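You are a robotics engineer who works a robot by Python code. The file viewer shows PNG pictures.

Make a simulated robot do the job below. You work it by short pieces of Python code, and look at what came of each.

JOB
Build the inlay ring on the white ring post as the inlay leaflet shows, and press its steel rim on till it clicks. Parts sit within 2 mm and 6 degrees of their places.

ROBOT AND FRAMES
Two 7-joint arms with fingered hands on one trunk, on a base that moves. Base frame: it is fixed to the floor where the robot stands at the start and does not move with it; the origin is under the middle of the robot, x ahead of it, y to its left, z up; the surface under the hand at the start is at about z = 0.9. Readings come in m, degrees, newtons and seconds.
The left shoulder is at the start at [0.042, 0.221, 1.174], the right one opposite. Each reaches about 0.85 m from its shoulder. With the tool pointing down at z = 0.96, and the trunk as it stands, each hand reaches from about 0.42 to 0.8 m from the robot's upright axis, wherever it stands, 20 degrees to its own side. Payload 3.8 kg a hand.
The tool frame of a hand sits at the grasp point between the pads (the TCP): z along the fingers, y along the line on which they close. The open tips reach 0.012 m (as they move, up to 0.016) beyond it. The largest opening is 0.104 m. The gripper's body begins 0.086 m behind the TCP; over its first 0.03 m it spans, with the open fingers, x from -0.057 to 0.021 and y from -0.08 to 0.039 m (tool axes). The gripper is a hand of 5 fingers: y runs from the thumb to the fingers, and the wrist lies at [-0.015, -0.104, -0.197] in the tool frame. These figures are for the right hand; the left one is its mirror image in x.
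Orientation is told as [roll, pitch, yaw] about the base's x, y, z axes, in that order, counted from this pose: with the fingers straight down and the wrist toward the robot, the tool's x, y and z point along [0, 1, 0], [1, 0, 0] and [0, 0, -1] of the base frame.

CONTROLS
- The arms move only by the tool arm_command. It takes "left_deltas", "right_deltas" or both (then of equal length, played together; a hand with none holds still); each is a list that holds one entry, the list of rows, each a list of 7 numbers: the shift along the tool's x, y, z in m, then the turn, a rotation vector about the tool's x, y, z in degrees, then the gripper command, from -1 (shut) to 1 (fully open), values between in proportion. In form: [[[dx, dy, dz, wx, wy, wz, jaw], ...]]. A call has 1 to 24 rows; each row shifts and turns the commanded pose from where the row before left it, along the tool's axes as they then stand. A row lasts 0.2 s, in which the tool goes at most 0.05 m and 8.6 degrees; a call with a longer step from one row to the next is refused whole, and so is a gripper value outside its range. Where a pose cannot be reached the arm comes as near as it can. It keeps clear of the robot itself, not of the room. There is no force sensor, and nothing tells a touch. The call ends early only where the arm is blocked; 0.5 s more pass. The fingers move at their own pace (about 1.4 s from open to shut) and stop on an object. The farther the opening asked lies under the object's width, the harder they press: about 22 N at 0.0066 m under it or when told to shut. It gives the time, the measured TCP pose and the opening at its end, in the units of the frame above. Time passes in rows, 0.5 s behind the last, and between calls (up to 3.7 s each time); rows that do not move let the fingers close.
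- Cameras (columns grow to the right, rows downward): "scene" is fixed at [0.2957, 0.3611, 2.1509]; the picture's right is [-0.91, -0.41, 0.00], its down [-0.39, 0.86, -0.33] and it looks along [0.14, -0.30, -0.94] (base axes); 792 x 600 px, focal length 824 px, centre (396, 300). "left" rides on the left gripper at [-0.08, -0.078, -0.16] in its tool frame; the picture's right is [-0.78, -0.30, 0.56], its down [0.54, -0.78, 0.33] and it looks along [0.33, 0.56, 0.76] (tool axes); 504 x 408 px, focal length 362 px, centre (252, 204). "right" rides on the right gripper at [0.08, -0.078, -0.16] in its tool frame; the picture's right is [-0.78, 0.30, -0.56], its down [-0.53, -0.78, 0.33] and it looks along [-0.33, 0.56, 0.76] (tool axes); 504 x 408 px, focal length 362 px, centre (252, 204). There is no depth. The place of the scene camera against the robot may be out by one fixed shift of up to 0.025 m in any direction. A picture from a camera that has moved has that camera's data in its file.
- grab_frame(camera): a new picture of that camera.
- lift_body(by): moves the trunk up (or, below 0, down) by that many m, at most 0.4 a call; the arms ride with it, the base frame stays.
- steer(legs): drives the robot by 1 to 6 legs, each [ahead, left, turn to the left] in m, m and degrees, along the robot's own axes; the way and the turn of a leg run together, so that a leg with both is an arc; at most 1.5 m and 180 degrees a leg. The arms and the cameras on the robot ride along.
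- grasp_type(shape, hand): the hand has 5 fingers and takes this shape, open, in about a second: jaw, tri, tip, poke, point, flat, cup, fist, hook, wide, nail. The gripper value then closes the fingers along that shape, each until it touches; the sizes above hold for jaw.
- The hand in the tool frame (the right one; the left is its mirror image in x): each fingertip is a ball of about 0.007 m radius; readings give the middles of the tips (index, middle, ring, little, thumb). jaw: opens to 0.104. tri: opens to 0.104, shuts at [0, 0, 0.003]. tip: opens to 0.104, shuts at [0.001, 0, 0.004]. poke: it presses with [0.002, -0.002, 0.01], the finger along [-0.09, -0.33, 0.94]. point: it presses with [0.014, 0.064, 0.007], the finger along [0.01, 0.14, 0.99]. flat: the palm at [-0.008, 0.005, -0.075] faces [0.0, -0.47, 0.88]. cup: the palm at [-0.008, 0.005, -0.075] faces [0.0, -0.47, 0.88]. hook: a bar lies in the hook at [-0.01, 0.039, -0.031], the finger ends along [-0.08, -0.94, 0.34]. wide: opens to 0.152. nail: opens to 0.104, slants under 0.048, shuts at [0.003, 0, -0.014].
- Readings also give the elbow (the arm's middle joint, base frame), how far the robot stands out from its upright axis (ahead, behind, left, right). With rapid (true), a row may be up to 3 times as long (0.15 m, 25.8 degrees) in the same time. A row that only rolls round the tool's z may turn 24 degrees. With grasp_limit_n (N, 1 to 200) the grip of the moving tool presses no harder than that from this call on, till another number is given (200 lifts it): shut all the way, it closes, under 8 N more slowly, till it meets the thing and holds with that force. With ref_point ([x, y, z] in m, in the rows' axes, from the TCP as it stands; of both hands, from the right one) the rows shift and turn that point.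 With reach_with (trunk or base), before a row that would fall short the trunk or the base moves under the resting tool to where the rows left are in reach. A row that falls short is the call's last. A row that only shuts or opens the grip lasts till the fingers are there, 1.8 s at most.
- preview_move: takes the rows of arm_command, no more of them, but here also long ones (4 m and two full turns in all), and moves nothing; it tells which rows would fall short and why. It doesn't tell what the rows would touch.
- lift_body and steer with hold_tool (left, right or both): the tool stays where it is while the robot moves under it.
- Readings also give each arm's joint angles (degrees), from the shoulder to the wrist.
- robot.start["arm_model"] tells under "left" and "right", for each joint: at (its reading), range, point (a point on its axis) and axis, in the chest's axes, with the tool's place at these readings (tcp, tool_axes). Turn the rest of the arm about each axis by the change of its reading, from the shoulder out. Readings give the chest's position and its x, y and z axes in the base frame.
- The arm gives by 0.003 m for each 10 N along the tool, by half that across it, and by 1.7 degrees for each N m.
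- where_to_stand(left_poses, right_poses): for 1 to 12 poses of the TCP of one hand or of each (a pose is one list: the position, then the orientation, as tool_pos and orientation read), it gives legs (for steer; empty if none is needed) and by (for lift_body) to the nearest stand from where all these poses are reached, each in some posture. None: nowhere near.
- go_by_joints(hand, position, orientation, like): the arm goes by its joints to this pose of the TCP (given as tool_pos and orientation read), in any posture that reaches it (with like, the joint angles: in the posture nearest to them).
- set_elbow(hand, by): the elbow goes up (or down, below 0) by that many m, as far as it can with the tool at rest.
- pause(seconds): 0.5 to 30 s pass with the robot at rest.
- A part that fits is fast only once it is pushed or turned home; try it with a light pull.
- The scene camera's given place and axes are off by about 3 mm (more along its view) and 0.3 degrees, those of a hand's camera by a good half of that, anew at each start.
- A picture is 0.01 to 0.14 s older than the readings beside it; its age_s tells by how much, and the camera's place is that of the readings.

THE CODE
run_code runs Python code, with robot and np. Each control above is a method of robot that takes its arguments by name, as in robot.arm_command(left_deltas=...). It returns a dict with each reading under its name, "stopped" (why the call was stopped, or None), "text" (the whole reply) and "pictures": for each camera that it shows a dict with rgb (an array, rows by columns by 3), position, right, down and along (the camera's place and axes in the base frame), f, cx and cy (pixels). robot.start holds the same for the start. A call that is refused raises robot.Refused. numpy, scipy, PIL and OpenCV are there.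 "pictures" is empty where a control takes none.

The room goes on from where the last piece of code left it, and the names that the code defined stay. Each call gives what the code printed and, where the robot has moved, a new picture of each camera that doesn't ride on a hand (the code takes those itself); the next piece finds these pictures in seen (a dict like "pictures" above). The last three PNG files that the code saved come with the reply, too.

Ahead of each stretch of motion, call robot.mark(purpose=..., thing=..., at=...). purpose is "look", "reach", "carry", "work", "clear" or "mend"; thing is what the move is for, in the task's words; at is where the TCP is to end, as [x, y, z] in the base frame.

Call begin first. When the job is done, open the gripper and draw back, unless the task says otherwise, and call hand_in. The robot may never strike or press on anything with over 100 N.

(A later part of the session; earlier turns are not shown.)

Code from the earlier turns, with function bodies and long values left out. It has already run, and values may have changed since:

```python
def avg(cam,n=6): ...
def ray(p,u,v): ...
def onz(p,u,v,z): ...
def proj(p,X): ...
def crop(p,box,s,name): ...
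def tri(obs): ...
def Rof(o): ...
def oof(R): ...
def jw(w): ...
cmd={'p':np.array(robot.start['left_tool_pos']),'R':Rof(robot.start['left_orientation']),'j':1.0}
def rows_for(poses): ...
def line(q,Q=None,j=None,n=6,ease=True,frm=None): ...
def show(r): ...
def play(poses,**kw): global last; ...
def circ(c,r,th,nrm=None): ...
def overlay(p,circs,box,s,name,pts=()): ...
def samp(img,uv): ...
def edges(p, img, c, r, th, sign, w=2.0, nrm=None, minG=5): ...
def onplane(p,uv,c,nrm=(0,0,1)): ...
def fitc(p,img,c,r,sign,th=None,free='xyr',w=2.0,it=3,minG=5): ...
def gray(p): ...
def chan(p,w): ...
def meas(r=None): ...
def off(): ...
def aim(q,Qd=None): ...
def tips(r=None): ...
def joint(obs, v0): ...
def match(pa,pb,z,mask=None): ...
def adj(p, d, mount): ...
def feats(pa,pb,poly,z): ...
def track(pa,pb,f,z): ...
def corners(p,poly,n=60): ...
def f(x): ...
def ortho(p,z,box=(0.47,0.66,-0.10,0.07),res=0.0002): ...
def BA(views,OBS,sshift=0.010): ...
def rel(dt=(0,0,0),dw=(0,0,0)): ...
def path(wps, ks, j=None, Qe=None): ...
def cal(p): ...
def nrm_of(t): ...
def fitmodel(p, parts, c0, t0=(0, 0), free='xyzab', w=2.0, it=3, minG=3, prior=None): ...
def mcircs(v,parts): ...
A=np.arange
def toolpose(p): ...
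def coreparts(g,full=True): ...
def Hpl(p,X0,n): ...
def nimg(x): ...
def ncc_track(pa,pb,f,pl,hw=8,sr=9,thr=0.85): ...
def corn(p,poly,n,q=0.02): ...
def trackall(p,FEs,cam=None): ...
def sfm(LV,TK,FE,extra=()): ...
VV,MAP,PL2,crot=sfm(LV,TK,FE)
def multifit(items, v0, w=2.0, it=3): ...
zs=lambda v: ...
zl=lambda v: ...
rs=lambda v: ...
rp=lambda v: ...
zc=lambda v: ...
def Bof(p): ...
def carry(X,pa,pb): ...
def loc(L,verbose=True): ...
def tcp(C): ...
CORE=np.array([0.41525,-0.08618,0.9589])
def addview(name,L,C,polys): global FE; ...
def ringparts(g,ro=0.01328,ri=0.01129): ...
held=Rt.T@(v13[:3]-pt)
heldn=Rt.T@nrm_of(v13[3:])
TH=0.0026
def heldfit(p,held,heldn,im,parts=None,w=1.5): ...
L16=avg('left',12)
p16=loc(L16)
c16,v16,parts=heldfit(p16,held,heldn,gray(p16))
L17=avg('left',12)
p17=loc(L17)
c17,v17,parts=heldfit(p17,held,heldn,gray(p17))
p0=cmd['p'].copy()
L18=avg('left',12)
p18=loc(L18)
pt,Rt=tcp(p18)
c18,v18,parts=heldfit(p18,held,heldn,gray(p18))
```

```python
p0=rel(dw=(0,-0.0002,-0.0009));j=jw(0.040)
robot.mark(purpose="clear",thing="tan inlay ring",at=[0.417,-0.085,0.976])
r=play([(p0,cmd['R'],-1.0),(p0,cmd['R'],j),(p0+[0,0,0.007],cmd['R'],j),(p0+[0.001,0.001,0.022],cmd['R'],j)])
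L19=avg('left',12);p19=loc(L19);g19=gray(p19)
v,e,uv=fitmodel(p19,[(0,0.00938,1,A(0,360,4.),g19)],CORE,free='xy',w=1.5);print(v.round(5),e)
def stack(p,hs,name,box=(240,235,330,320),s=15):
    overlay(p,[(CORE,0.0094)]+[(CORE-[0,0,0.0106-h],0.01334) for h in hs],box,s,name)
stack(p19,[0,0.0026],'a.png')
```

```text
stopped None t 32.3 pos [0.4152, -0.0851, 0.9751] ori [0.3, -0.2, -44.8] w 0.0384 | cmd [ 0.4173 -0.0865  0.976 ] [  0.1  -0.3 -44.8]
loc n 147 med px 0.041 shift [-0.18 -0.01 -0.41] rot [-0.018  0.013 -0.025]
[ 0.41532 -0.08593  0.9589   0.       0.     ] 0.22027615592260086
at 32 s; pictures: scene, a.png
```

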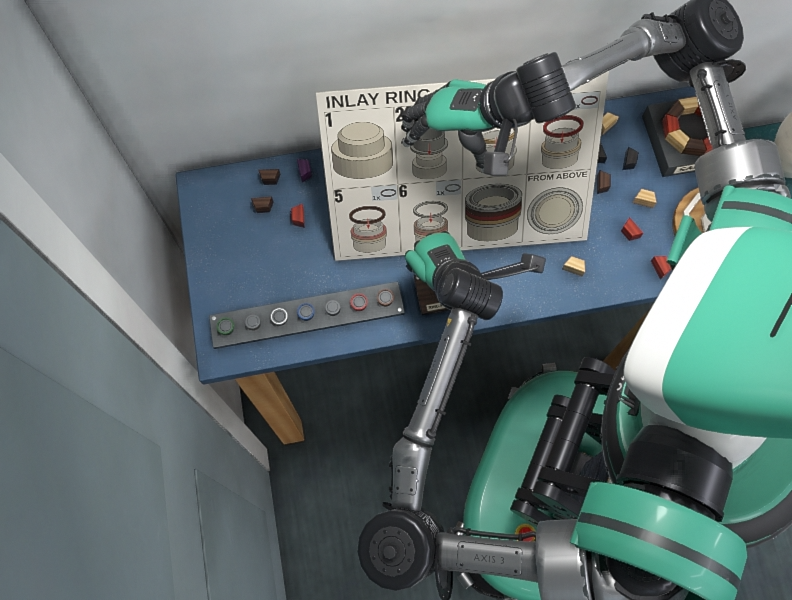

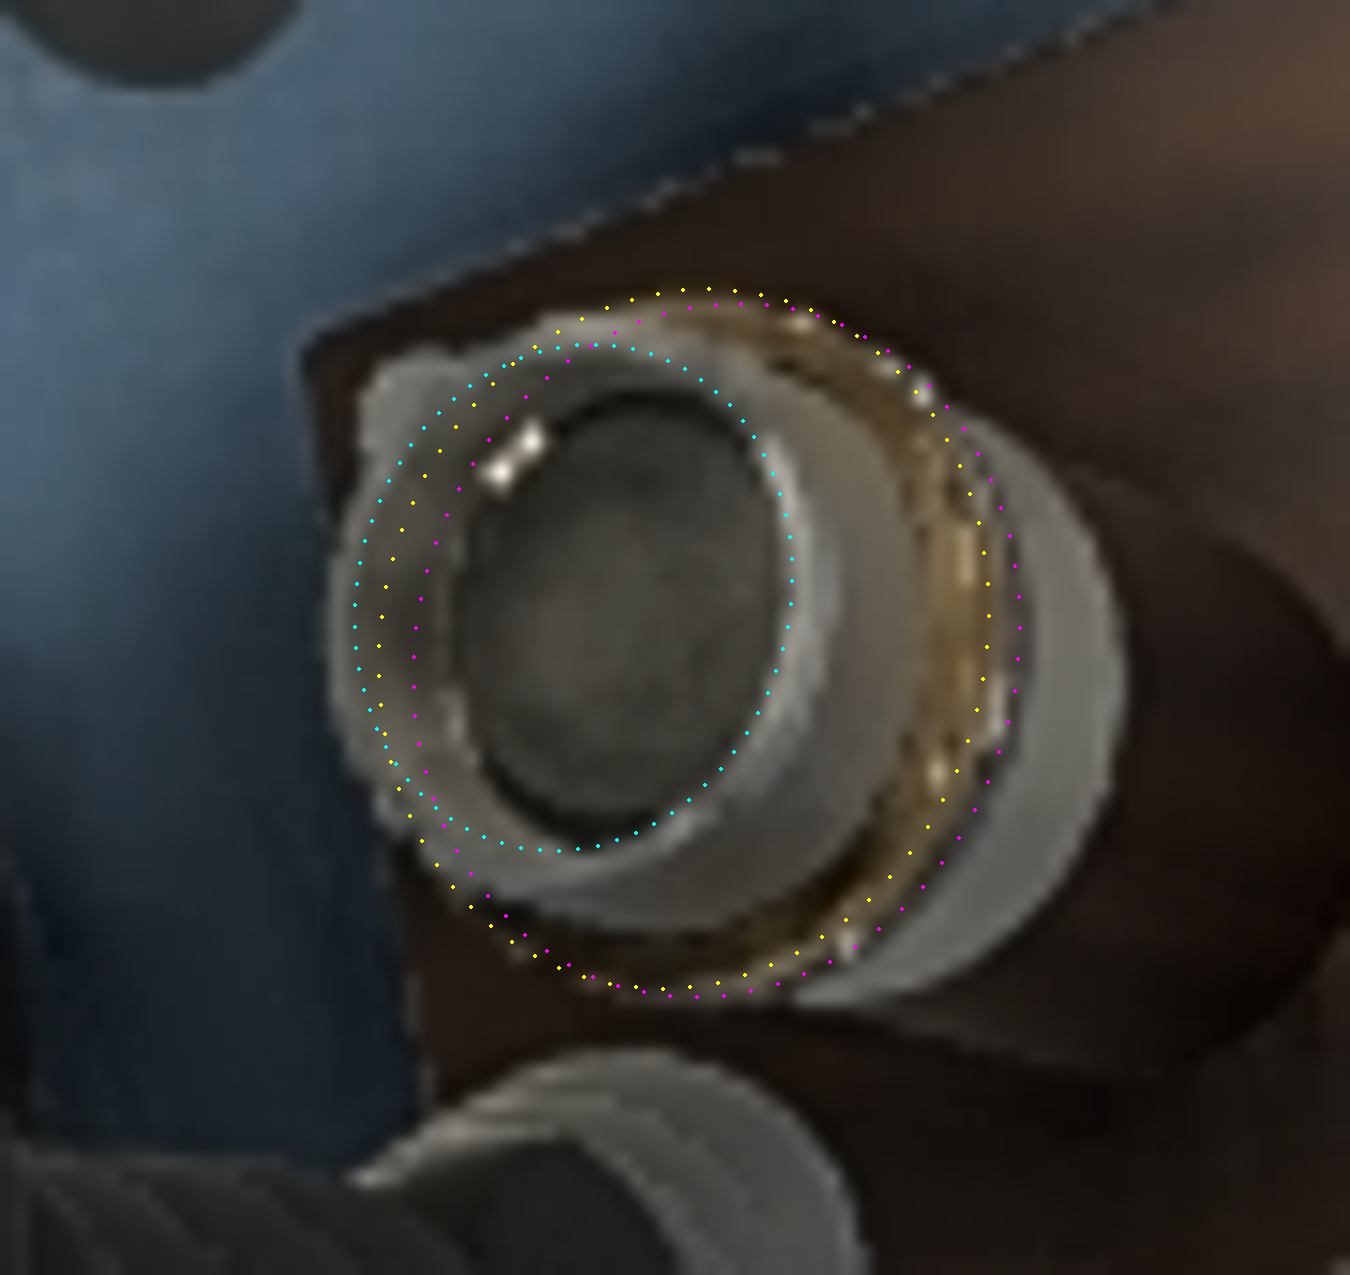

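```python
for nm,c in (('red',[0.5247,-0.0095,0.925]),('brown',[0.4897,-0.034,0.925])):
    ob=[]
    for vn in ('L2','L3','L4'):
        p=VV[vn];im=chan(p,(1,0,0)) if nm=='red' else chan(p,(1,0,-.5))
        vo,e,uv=fitc(p,im,c,0.0133,-1,w=1.5,minG=2);vi,e2,uv2=fitc(p,im,vo[:3],0.0112,1,w=1.5,minG=2);print(nm,vn,vo.round(5),round(e,3),vi.round(5),round(e2,3));ob.append((p,uv))
    print(joint(ob,vo))
RED=np.array([0.5247,-0.0095,0.9238]);PIN=np.array([-0.0007,0.0003,0.0040])
TC=np.array([-0.0011,0.0016,-0.0007])
def reach(Cc,thing,via,ks):
    g_=Cc-Rt@PIN;robot.mark(purpose="reach",thing=thing,at=g_.round(4).tolist());q=g_-TC
    return play(path(via+[q+[0,0,0.014],q],ks,j=[jw(0.040)]*len(via)+[jw(0.038),jw(0.037)]))
r=reach(RED,"red inlay ring",[[0.47,-0.048,0.978]],[3,7,10])
L20=avg('left',12);p20=loc(L20);pt,Rt=tcp(p20);print('true-cmd',pt-cmd['p'],tips()[0])
im=chan(p20,(1,0,0))
vo,e,uv=fitc(p20,im,[0.5247,-0.0095,0.925],0.0133,-1,w=2);vi,e2,uv=fitc(p20,im,vo[:3],0.0112,1,w=1.5);print(vo.round(5),round(e,3),vi.round(5),round(e2,3))
print('ring mid in tool',(Rt.T@(np.r_[vo[:2],0.9238]-pt)*1000).round(2))
overlay(p20,[(vo[:3],vo[3]),(vi[:3],vi[3])],(215,215,335,335),11,'a.png')
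```

```text
red L2 [ 0.52481 -0.00953  0.925    0.01322] 0.173 [ 0.52464 -0.00948  0.925    0.01147] 0.12
red L3 [ 0.52491 -0.00946  0.925    0.01326] 0.175 [ 0.52461 -0.00938  0.925    0.01143] 0.121
red L4 [ 0.52478 -0.00955  0.925    0.01326] 0.15 [ 0.52451 -0.00943  0.925    0.01139] 0.104
(array([ 0.52483024, -0.00951618,  0.92500102,  0.01325018]), np.float64(0.17206740626978193))
brown L2 [ 0.48969 -0.03381  0.925    0.01305] 0.132 [ 0.48963 -0.03381  0.925    0.01152] 0.07
brown L3 [ 0.48966 -0.03369  0.925    0.01302] 0.119 [ 0.48959 -0.03368  0.925    0.01146] 0.082
brown L4 [ 0.4896  -0.03373  0.925    0.01301] 0.093 [ 0.48952 -0.03369  0.925    0.01144] 0.073
(array([ 0.4898662 , -0.03403163,  0.92385927,  0.01310539]), np.float64(0.1195665539503722))
stopped None t 34.8 pos [0.5245, -0.01, 0.9271] ori [0.3, -0.1, -44.8] w 0.0358 | cmd [ 0.5261 -0.0104  0.9285] [  0.1  -0.3 -44.8]
loc n 43 med px 0.044 shift [0.43 0.5  0.21] rot [-0.002  0.003 -0.011]
true-cmd [-0.00101525  0.00171332 -0.00089372] [[-0.0003  0.0258  0.0039]
 [ 0.0007 -0.0269  0.0032]]
[ 0.52461 -0.00959  0.925    0.01326] 0.143 [ 0.52443 -0.00976  0.925    0.01124] 0.21
ring mid in tool [-0.97  0.32  3.8 ]
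at 35 s; pictures: scene, a.png
```

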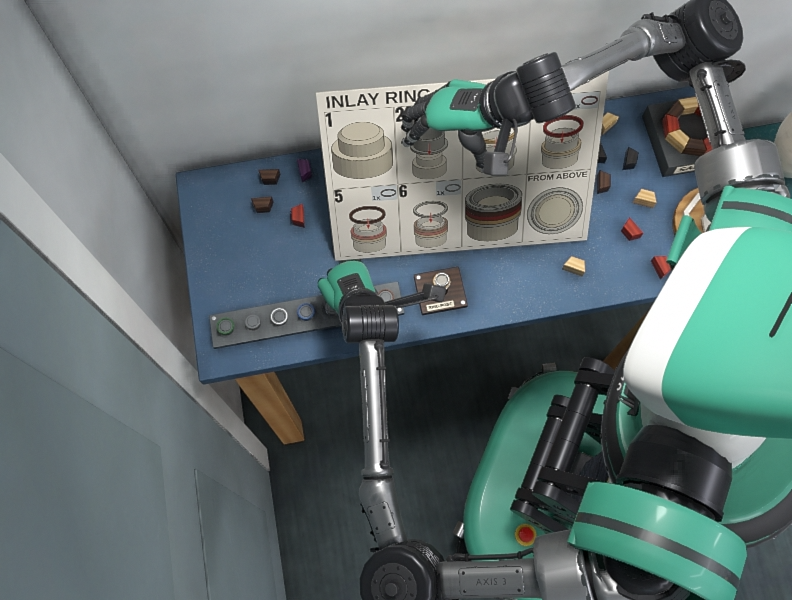

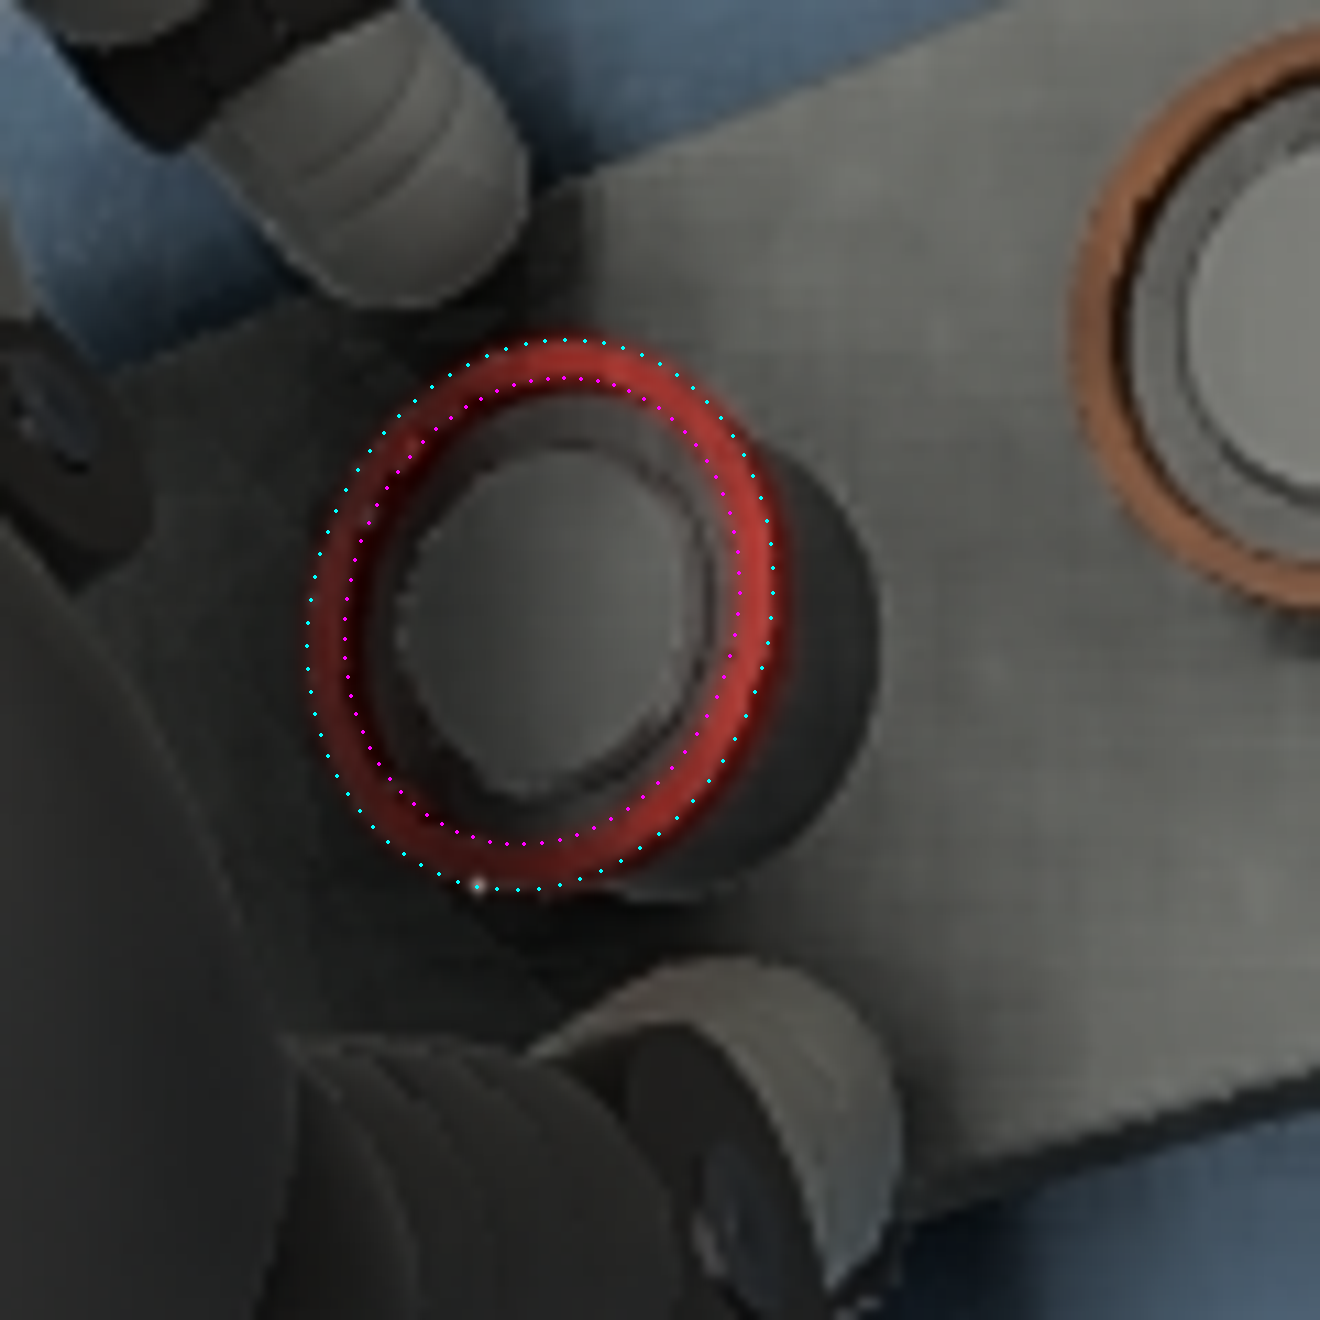

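```python
r=play([(cmd['p'],cmd['R'],-1.0)],grasp_limit_n=5)
L21=avg('left',12);p21=loc(L21);pt,Rt=tcp(p21);print('true-cmd',pt-cmd['p'],tips()[0])
im=chan(p21,(1,0,0));parts=ringparts(im,0.01326,0.01128)
for fr in ('xyzab','xyab'):
    v21,e,uv=fitmodel(p21,parts,[0.5246,-0.0096,0.925],free=fr,w=2.5);print(v21.round(5),np.degrees(v21[3:]).round(1),e,(Rt.T@(v21[:3]-pt)*1000).round(2))
held=Rt.T@(v21[:3]-pt);heldn=Rt.T@nrm_of(v21[3:])
overlay(p21,mcircs(v21,parts),(215,215,335,335),11,'a.png')
```

```text
stopped None t 36.1 pos [0.5245, -0.0103, 0.9272] ori [0.3, -0.1, -44.8] w 0.02 | cmd [ 0.5261 -0.0104  0.9285] [  0.1  -0.3 -44.8]
loc n 44 med px 0.041 shift [0.42 0.48 0.3 ] rot [-0.008  0.003 -0.016]
true-cmd [-0.001022    0.00145093 -0.00079706] [[ 0.      0.0176  0.0039]
 [-0.0006 -0.0202  0.0031]]
[ 0.52418 -0.00894  0.9249   0.00588 -0.0231 ] [ 0.3 -1.3] 0.2051778345135967 [-0.62 -0.62  2.8 ]
[ 0.52411 -0.00894  0.925    0.00631 -0.02232] [ 0.4 -1.3] 0.20544449415163513 [-0.67 -0.68  2.7 ]
at 36 s; pictures: scene, a.png
```

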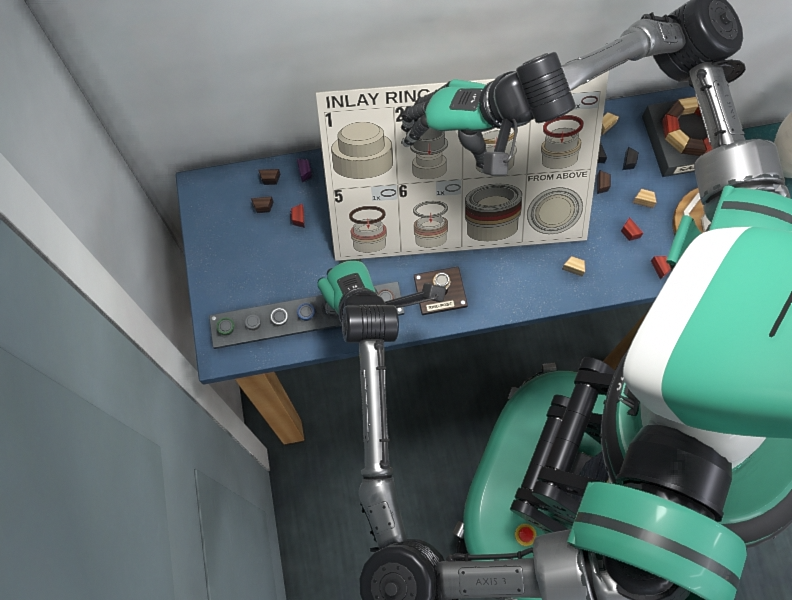

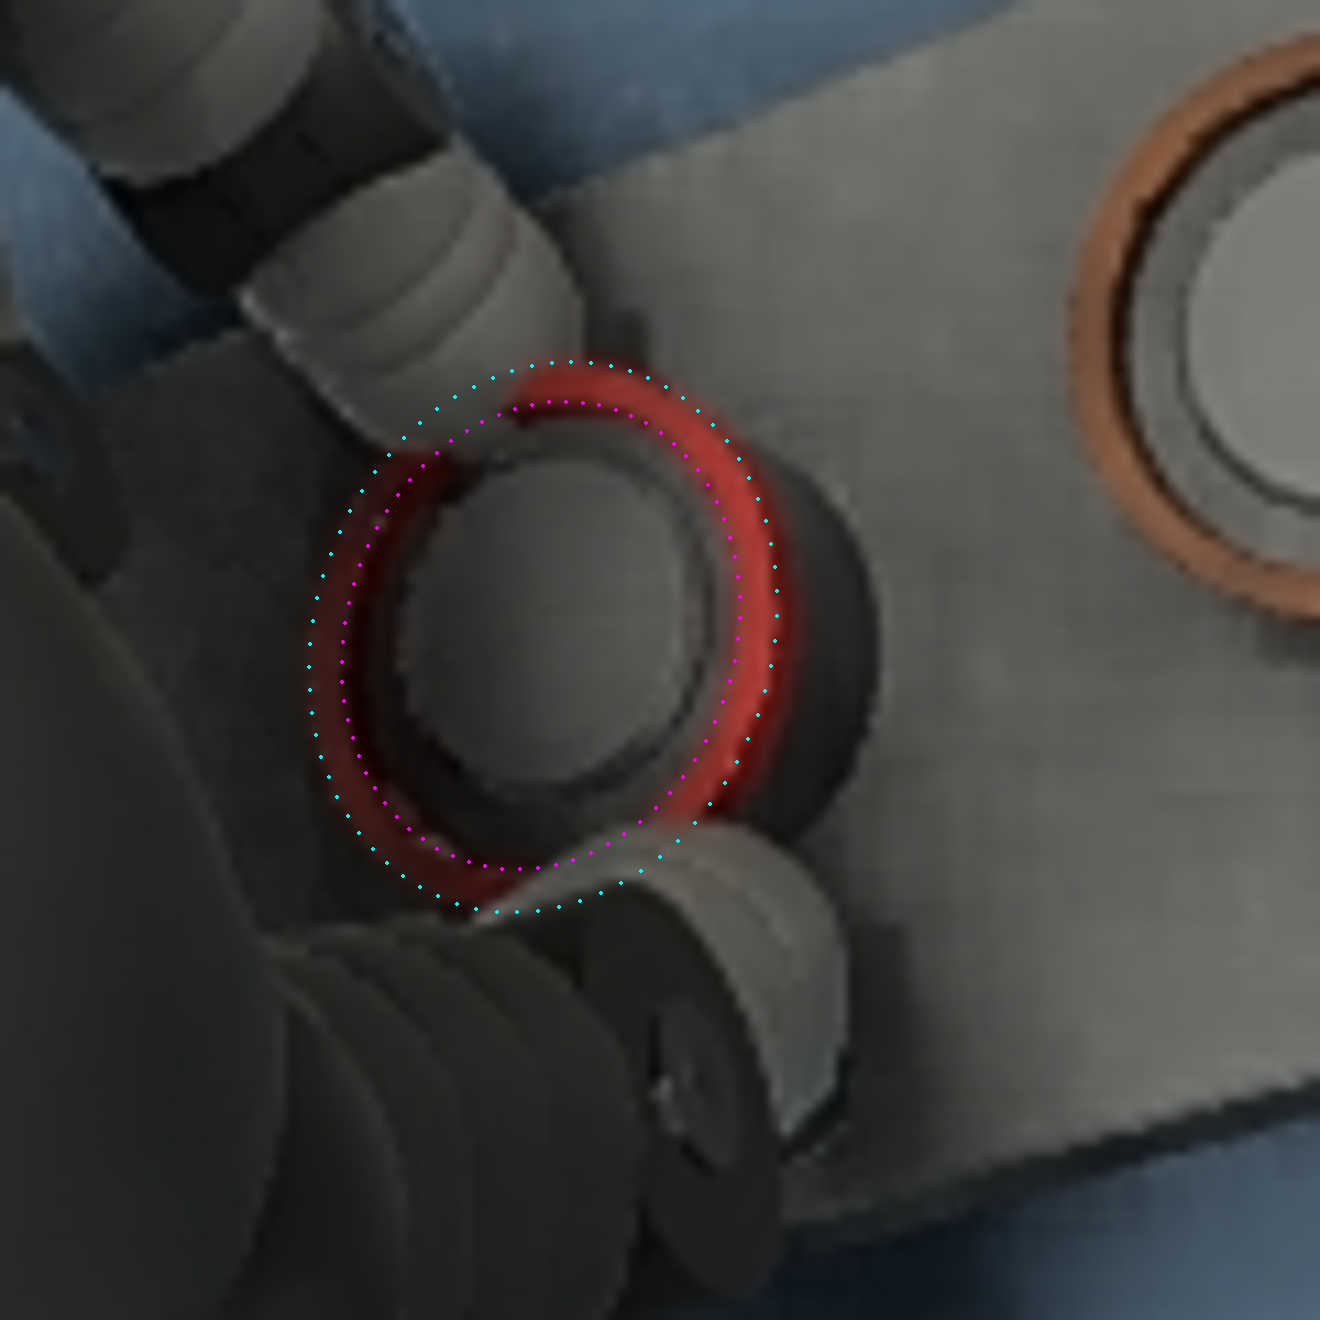

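```python
CORE=np.array([0.4153,-0.0861,0.9589]);TCp=np.array([-0.0009,0.0017,-0.0006])
def to_post(thing,gap,vias,ks):
    g_=CORE+[0,0,TH+gap]-Rt@held;q=g_-TCp
    robot.mark(purpose="carry",thing=thing,at=(g_-[0,0,gap+0.005]).round(4).tolist())
    p0=cmd['p'].copy()
    return play(path([p0+[0,0,0.012]]+vias+[q+[0.002,0.001,0.010],q],ks))
r=to_post("red inlay ring",0.003,[[0.485,-0.039,0.978]],[2,5,9,12])
L22=avg('left',12);p22=loc(L22);pt,Rt=tcp(p22);print('true-cmd',pt-cmd['p'],tips()[0])
im=chan(p22,(1,-.5,-.5));c,v,parts=heldfit(p22,held,heldn,im,ringparts(im,0.01326,0.01128))
overlay(p22,mcircs(np.r_[c,v[3:]],parts)+[(CORE,0.0094)],(215,215,335,335),11,'a.png')
```

```text
stopped None t 39.0 pos [0.4155, -0.0868, 0.966] ori [0.3, -0.1, -44.8] w 0.0186 | cmd [ 0.4171 -0.0878  0.9678] [  0.1  -0.3 -44.8]
loc n 150 med px 0.05 shift [ 0.68 -0.62 -0.65] rot [-0.025 -0.033  0.001]
true-cmd [-0.00044946  0.00218279 -0.00109863] [[ 0.0006  0.0155  0.0043]
 [ 0.0008 -0.0196  0.0031]]
pred [ 0.41575 -0.08562  0.964  ] fit [ 0.41548 -0.08495  0.964  ] 0.272 free [ 0.41712 -0.08504  0.96158] [-0.9 -2.8] 0.248
offset from core mm: pred [0.45 0.48 5.1 ] fit [0.18 1.15 5.1 ]
at 39 s; pictures: scene, a.png
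```

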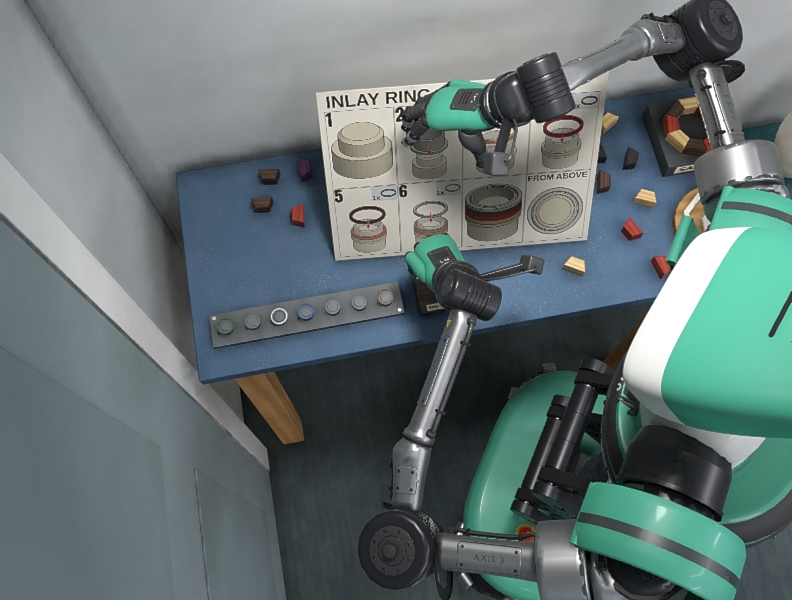

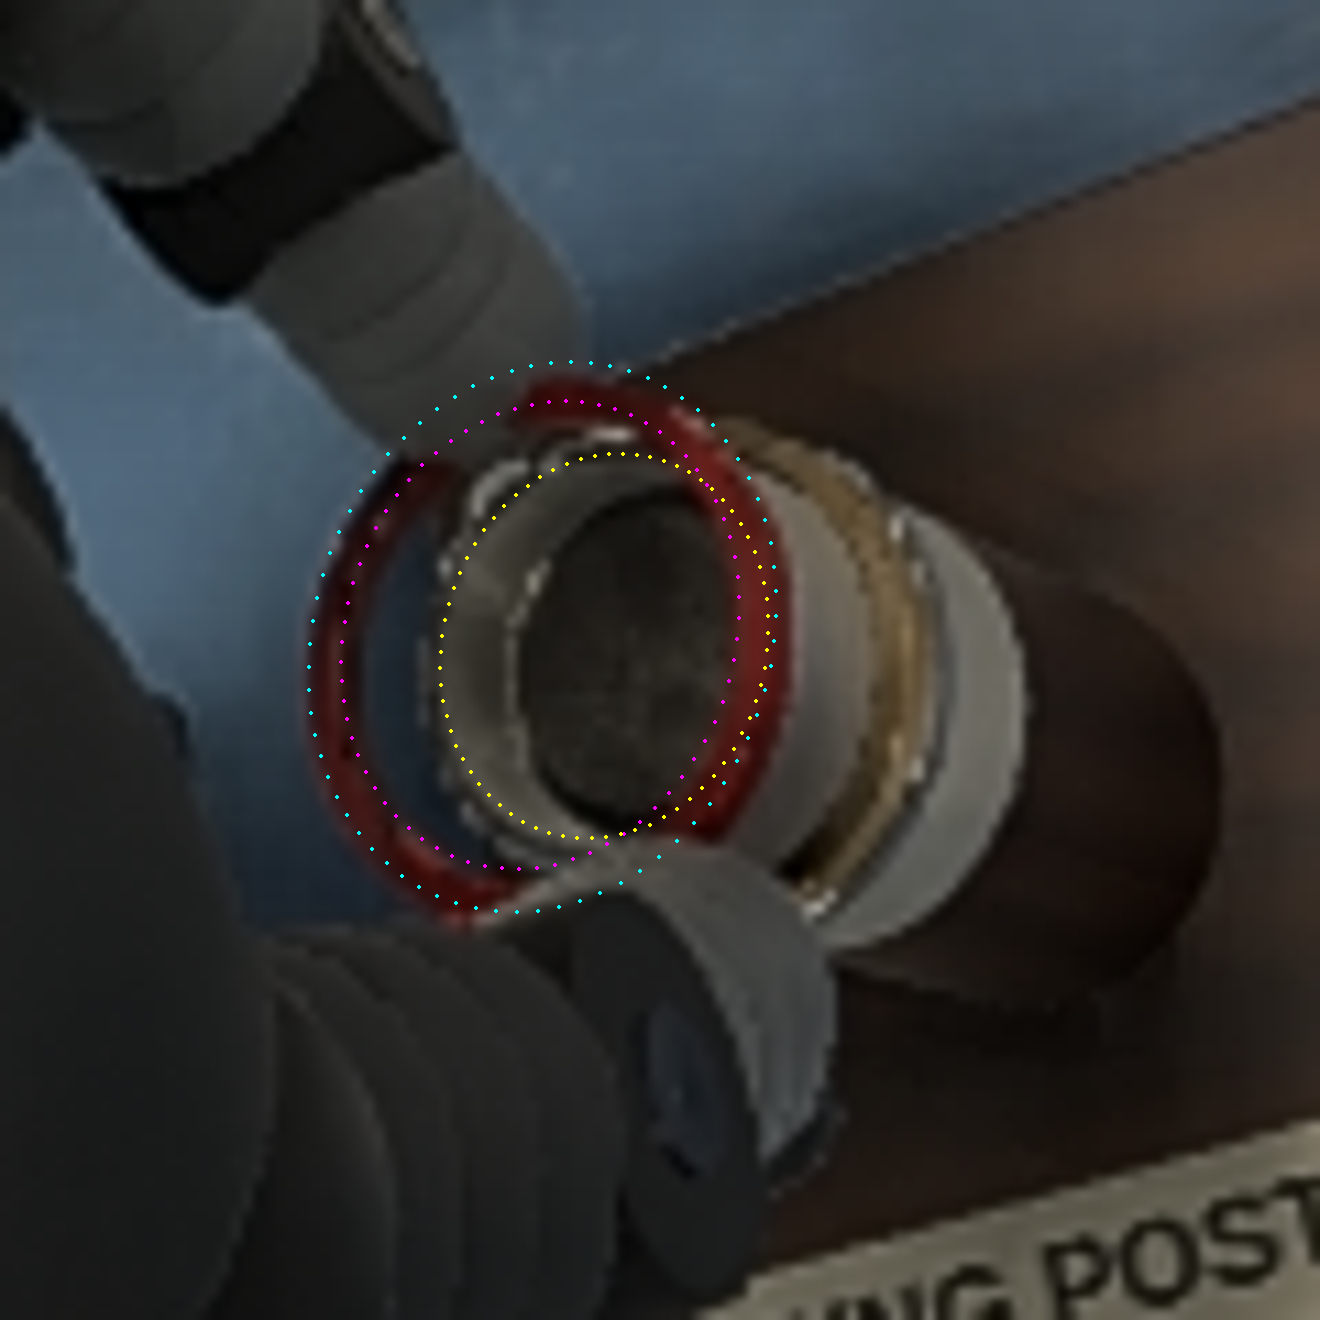

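```python
def silparts(im,ro=0.0133,ri=0.0112,th=0.0026,sg=1):
    return [(-th,ro,-sg,A(162,265,3.),im),(0,ro,-sg,np.r_[A(275,296,3.),A(338,445,3.)],im),(0,ri,sg,A(162,265,3.),im),(-th,ri,sg,np.r_[A(275,296,3.),A(338,440,3.)],im)]
def redness(p):
    x=p['rgb'].astype(float);return 100*(x[...,0]-x[...,1])/(x[...,0]+x[...,1]+20)
def silfit(p,im,c0,t0,free,ro,ri,th,w=2.0,sg=1):
    return fitmodel(p,silparts(im,ro,ri,th,sg),c0,t0,free=free,w=w,minG=2)
# calibrate outline sizes on the peg (known pose)
im=redness(p20)
for pt_ in silparts(im):
    print(pt_[0],pt_[1],fitc(p20,im,[0.5246,-0.00955,0.925+pt_[0]],pt_[1],pt_[2],th=pt_[3],free='r',w=2,minG=2)[0][3].round(5))
for p,c0 in ((p20,[0.5246,-0.00955,0.925]),(p21,v21[:3]),(p22,v[:3])):
  pt,Rt=tcp(p)
  for fr in ('xyab','xyzab'):
    vv,e,uv=silfit(p,redness(p),c0,(0,0),fr,0.0135,0.0109,0.0026);print(fr,vv[:3].round(5),np.degrees(vv[3:]).round(1),round(e,3),(Rt.T@(vv[:3]-pt)*1000).round(2))
overlay(p22,mcircs(vv,silparts(im)),(215,215,335,335),11,'a.png',uv)
```

```text
-0.0026 0.0133 0.01289
0 0.0133 0.01378
0 0.0112 0.01114
-0.0026 0.0112 0.01153
xyab [ 0.52476 -0.00971  0.925  ] [-2.7 -2.1] 0.258 [-0.95  0.51  2.61]
xyzab [ 0.52658 -0.00985  0.92245] [-3.5 -3.5] 0.301 [0.23 1.89 5.16]
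xyab [ 0.52426 -0.00892  0.925  ] [-2.8 -1.4] 0.28 [-0.54 -0.58  2.7 ]
xyzab [ 0.52745 -0.00913  0.9205 ] [-3.9 -4. ] 0.331 [1.54 1.82 7.21]
xyab [ 0.41563 -0.08483  0.964  ] [-3.9  7.5] 0.333 [-0.2  -1.32  2.7 ]
xyzab [ 0.42212 -0.08489  0.95505] [-7.4 -4.6] 0.263 [ 4.33  3.33 11.67]
at 39 s; pictures: a.png
```

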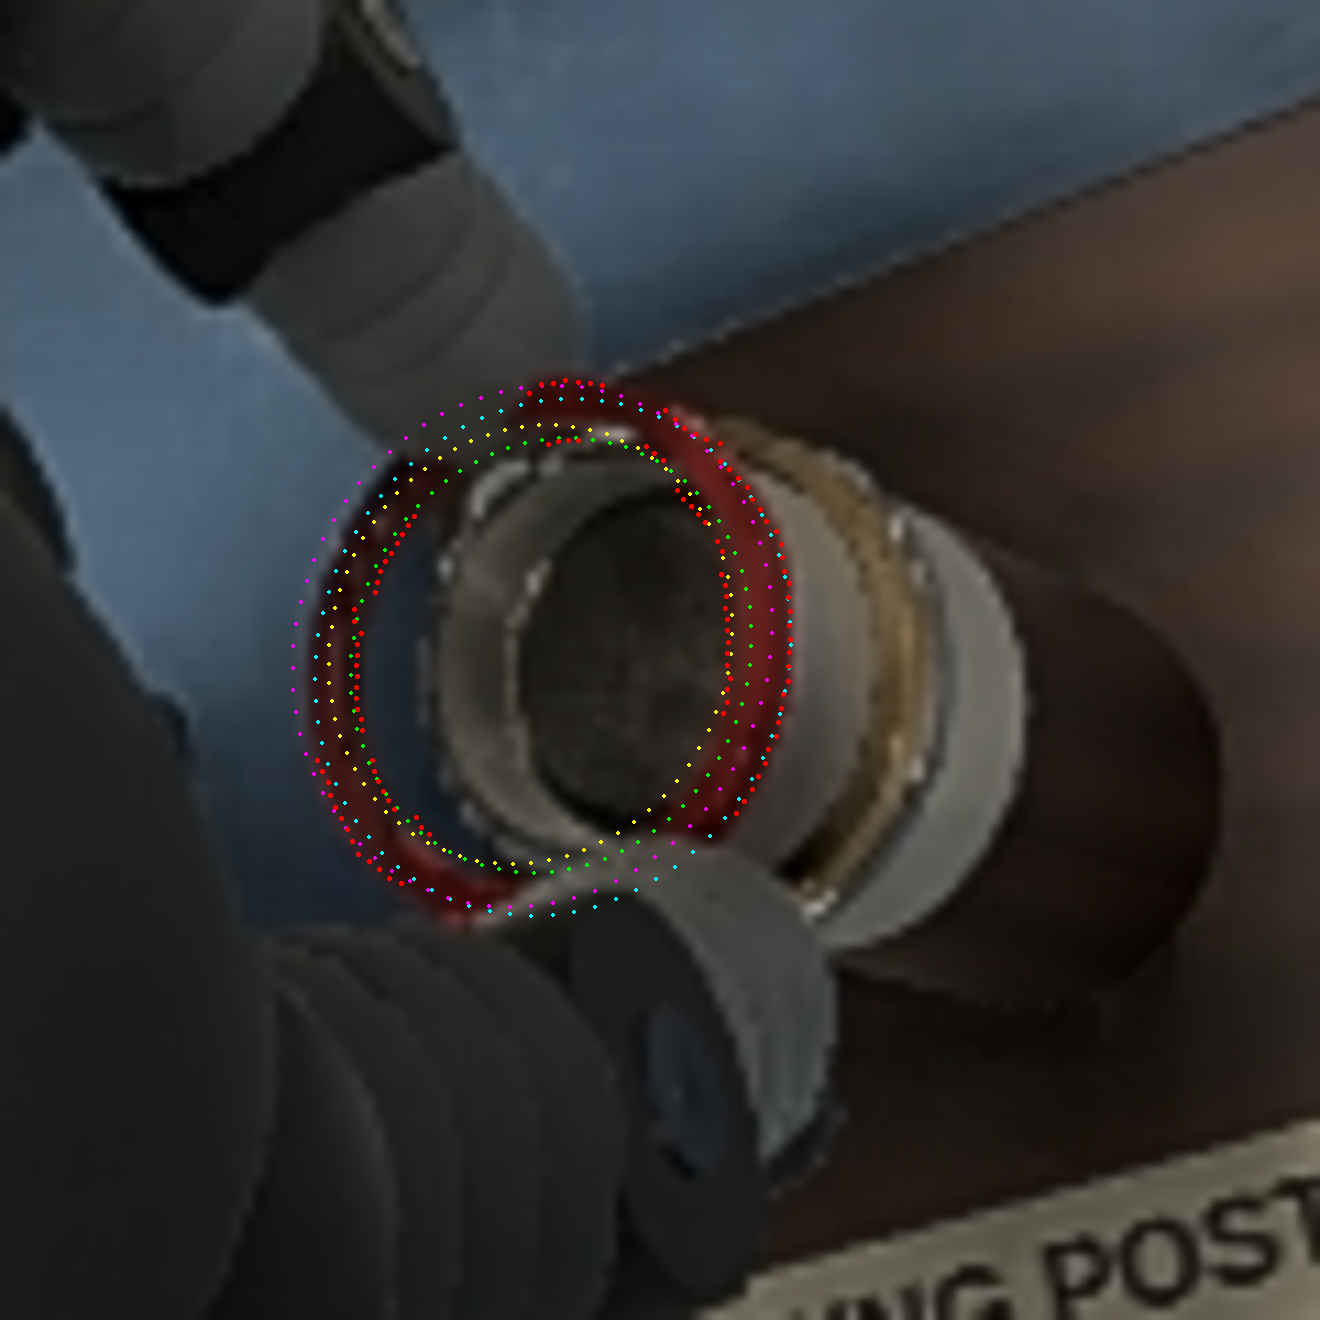

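```python
L22b=avg('left',24);p22=loc(L22b)
def lum(p,lo=15,hi=100,box=(230,235,310,310)):
    g=gray(p);x=(np.clip((g-lo)/(hi-lo),0,1)**0.8*255).astype(np.uint8);q=dict(p);q['rgb']=np.dstack([x]*3);return q
pt,Rt=tcp(p22);g=gray(p22)
parts=[(0,0.0133,1,np.r_[A(340,440,3.)],g),(-0.0026,0.0133,1,A(162,235,3.),g),(-0.0026,0.0112,-1,A(340,430,3.),g),(0,0.0112,1,A(175,240,3.),g)]
for fr in ('xy','xyab','xyzab'):
    vv,e,uv=fitmodel(p22,parts,[0.41552,-0.0849,0.964],(0,0),free=fr,w=1.5,minG=2);print(fr,vv[:3].round(5),np.degrees(vv[3:]).round(1),round(e,3),(Rt.T@(vv[:3]-pt)*1000).round(2))
    if fr=='xyab': vk,uk=vv,uv
overlay(lum(p22),mcircs(vk,parts),(230,235,310,310),16,'a.png')
crop(lum(p22),(230,235,310,310),16,'b.png')
crop(lum(p21),(230,235,310,310),16,'c.png')
```

```text
loc n 150 med px 0.049 shift [ 0.68 -0.6  -0.66] rot [-0.02  -0.033  0.   ]
xy [ 0.41596 -0.08521  0.964  ] [0. 0.] 0.313 [-0.23 -0.81  2.7 ]
xyab [ 0.41595 -0.0852   0.964  ] [0.4 0.4] 0.316 [-0.23 -0.82  2.7 ]
xyzab [ 0.42156 -0.08495  0.95528] [-4.6 -5. ] 0.211 [ 3.88  2.97 11.43]
at 39 s; pictures: a.png, b.png, c.png
```

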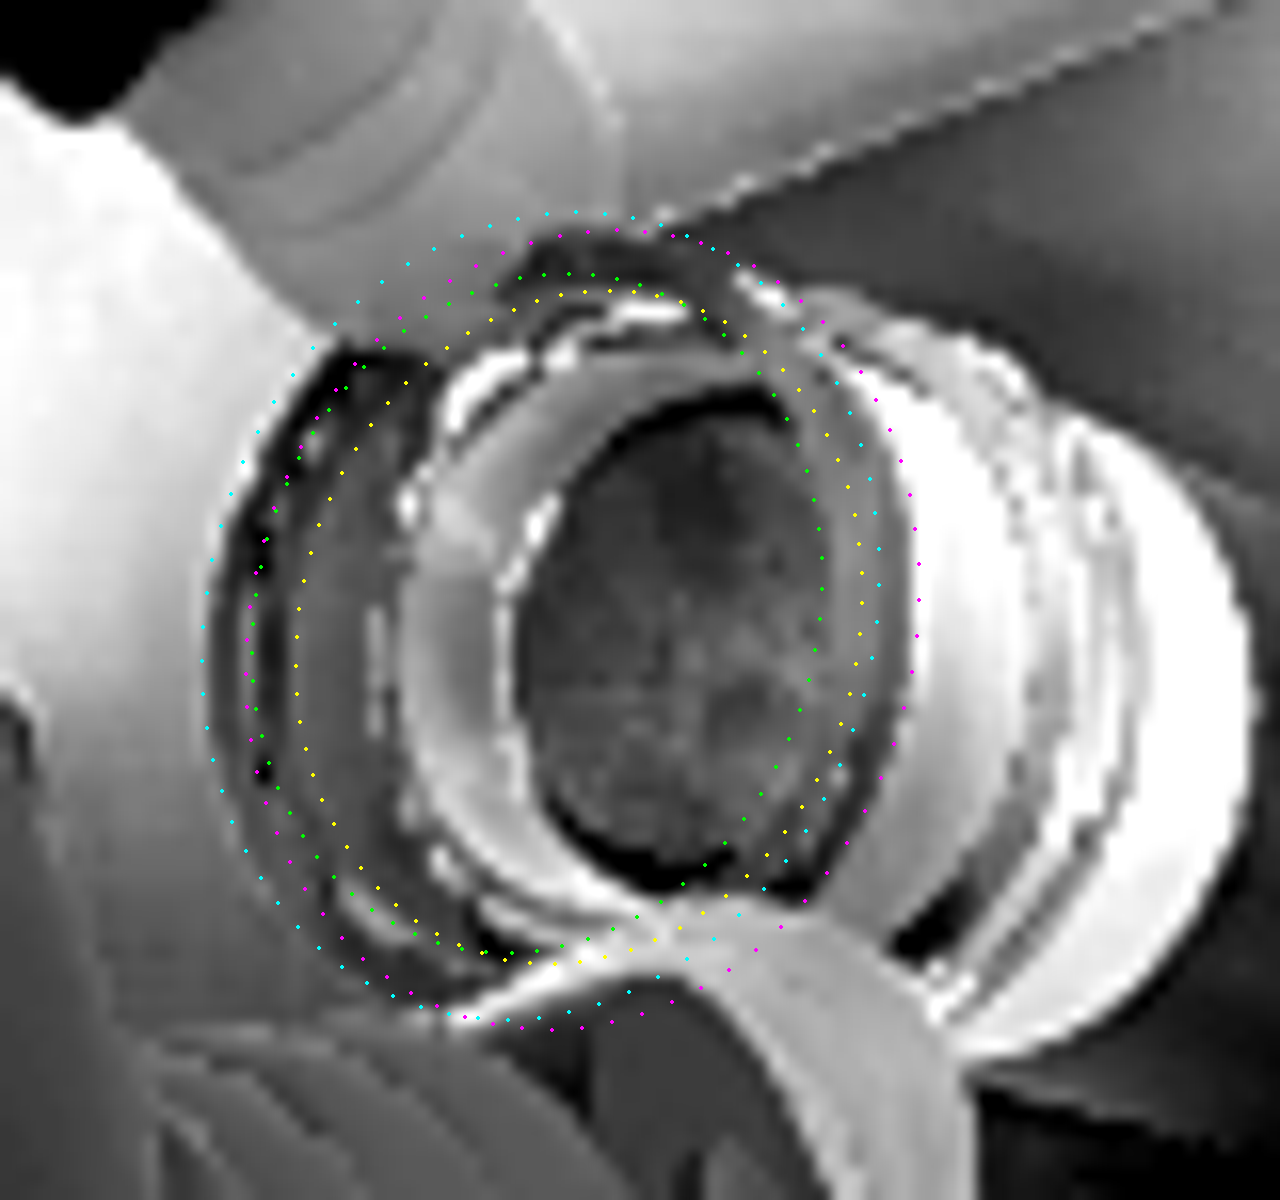

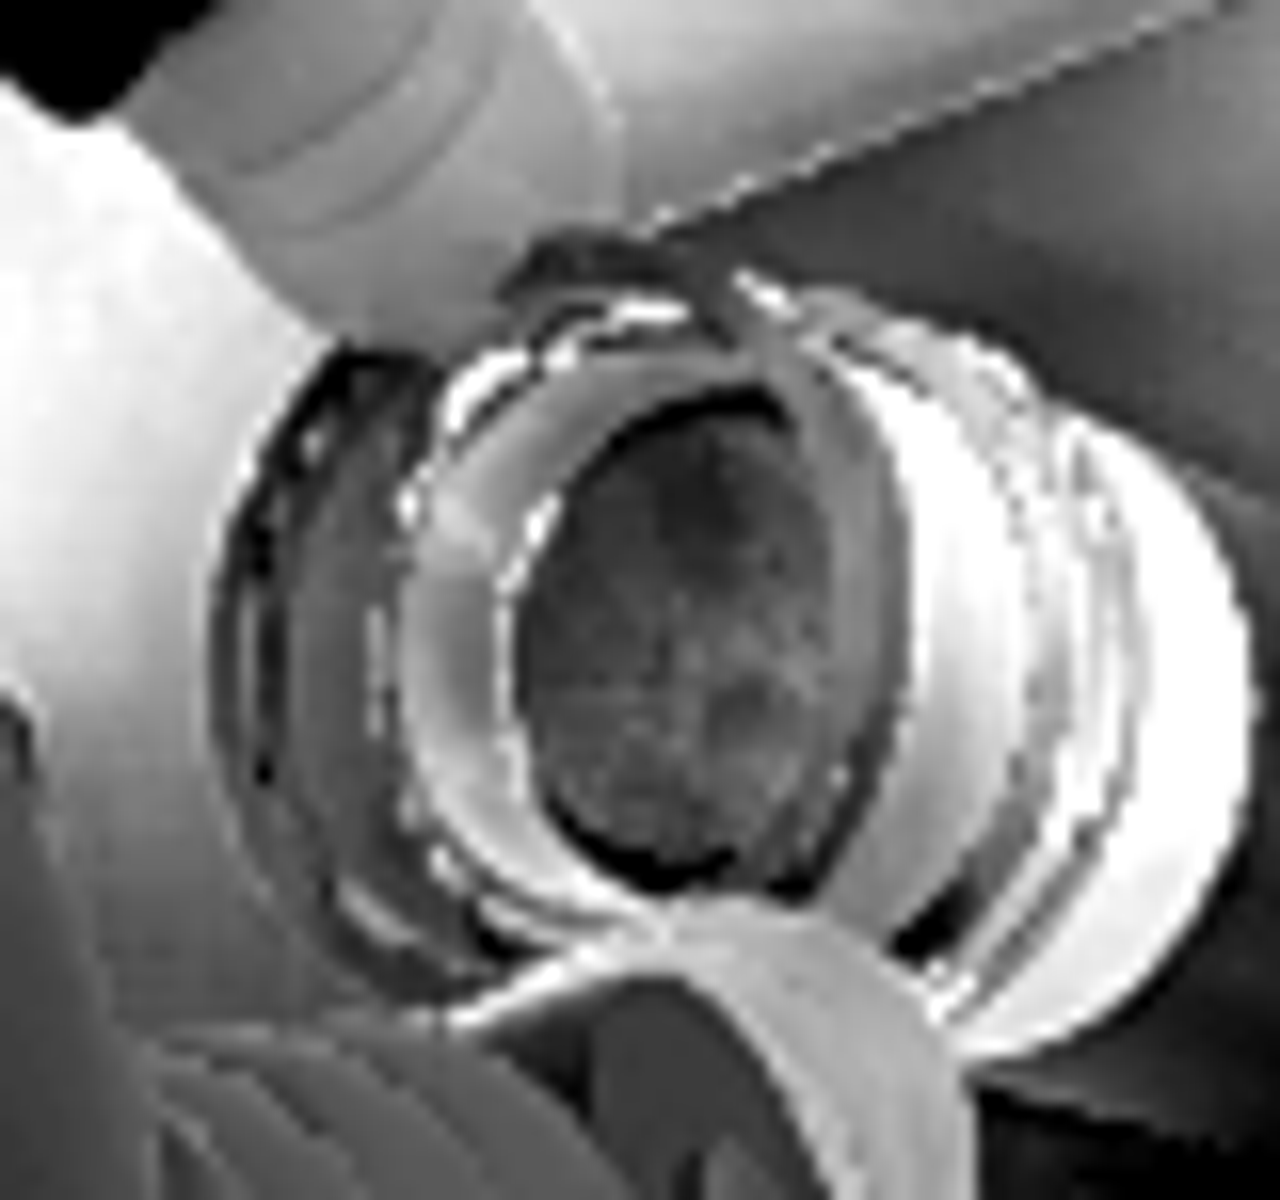

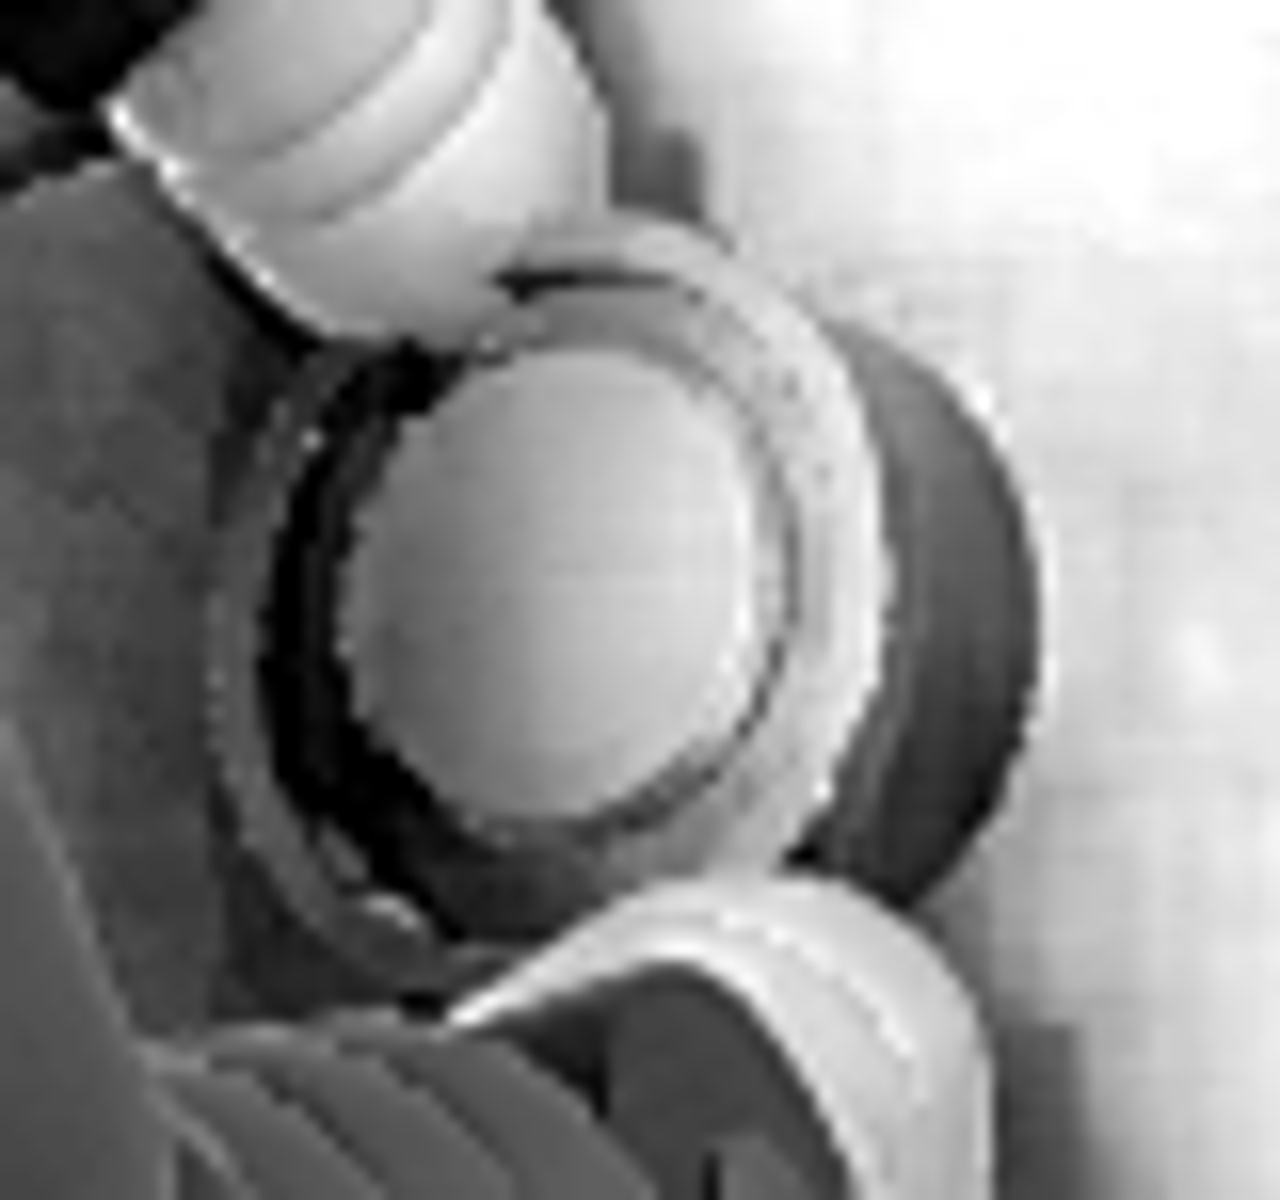

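```python
pt,Rt=tcp(p22);held=Rt.T@(np.array([0.41590,-0.08508,0.9638])-pt);heldn=Rt.T@np.array([0,0,1.])
r=play(line(rel(dw=(-0.00042,-0.0007,-0.0020)),n=2))
L23=avg('left',16);p23=loc(L23);pt,Rt=tcp(p23);print('true-cmd',pt-cmd['p'],tips()[0])
c=pt+Rt@held;print('offset',((c-CORE)*1000).round(2))
def ringcircs(c,th=0.0026): return [(c,0.0133),(c,0.0112),(c-[0,0,th],0.0133)]
overlay(lum(p23),ringcircs(c)+[(CORE,0.0094)],(230,235,310,310),14,'a.png')
```

```text
stopped None t 39.8 pos [0.4162, -0.0871, 0.9656] ori [0.3, -0.1, -44.8] w 0.0191 | cmd [ 0.4167 -0.0885  0.9658] [  0.1  -0.3 -44.8]
loc n 147 med px 0.044 shift [0.37 0.84 0.12] rot [-0.092 -0.047 -0.171]
true-cmd [-0.00081375  0.00234507 -0.0004829 ] [[ 0.0006  0.0155  0.0043]
 [ 0.0008 -0.0196  0.0031]]
offset [-0.18  0.48  3.52]
at 40 s; pictures: scene, a.png
```

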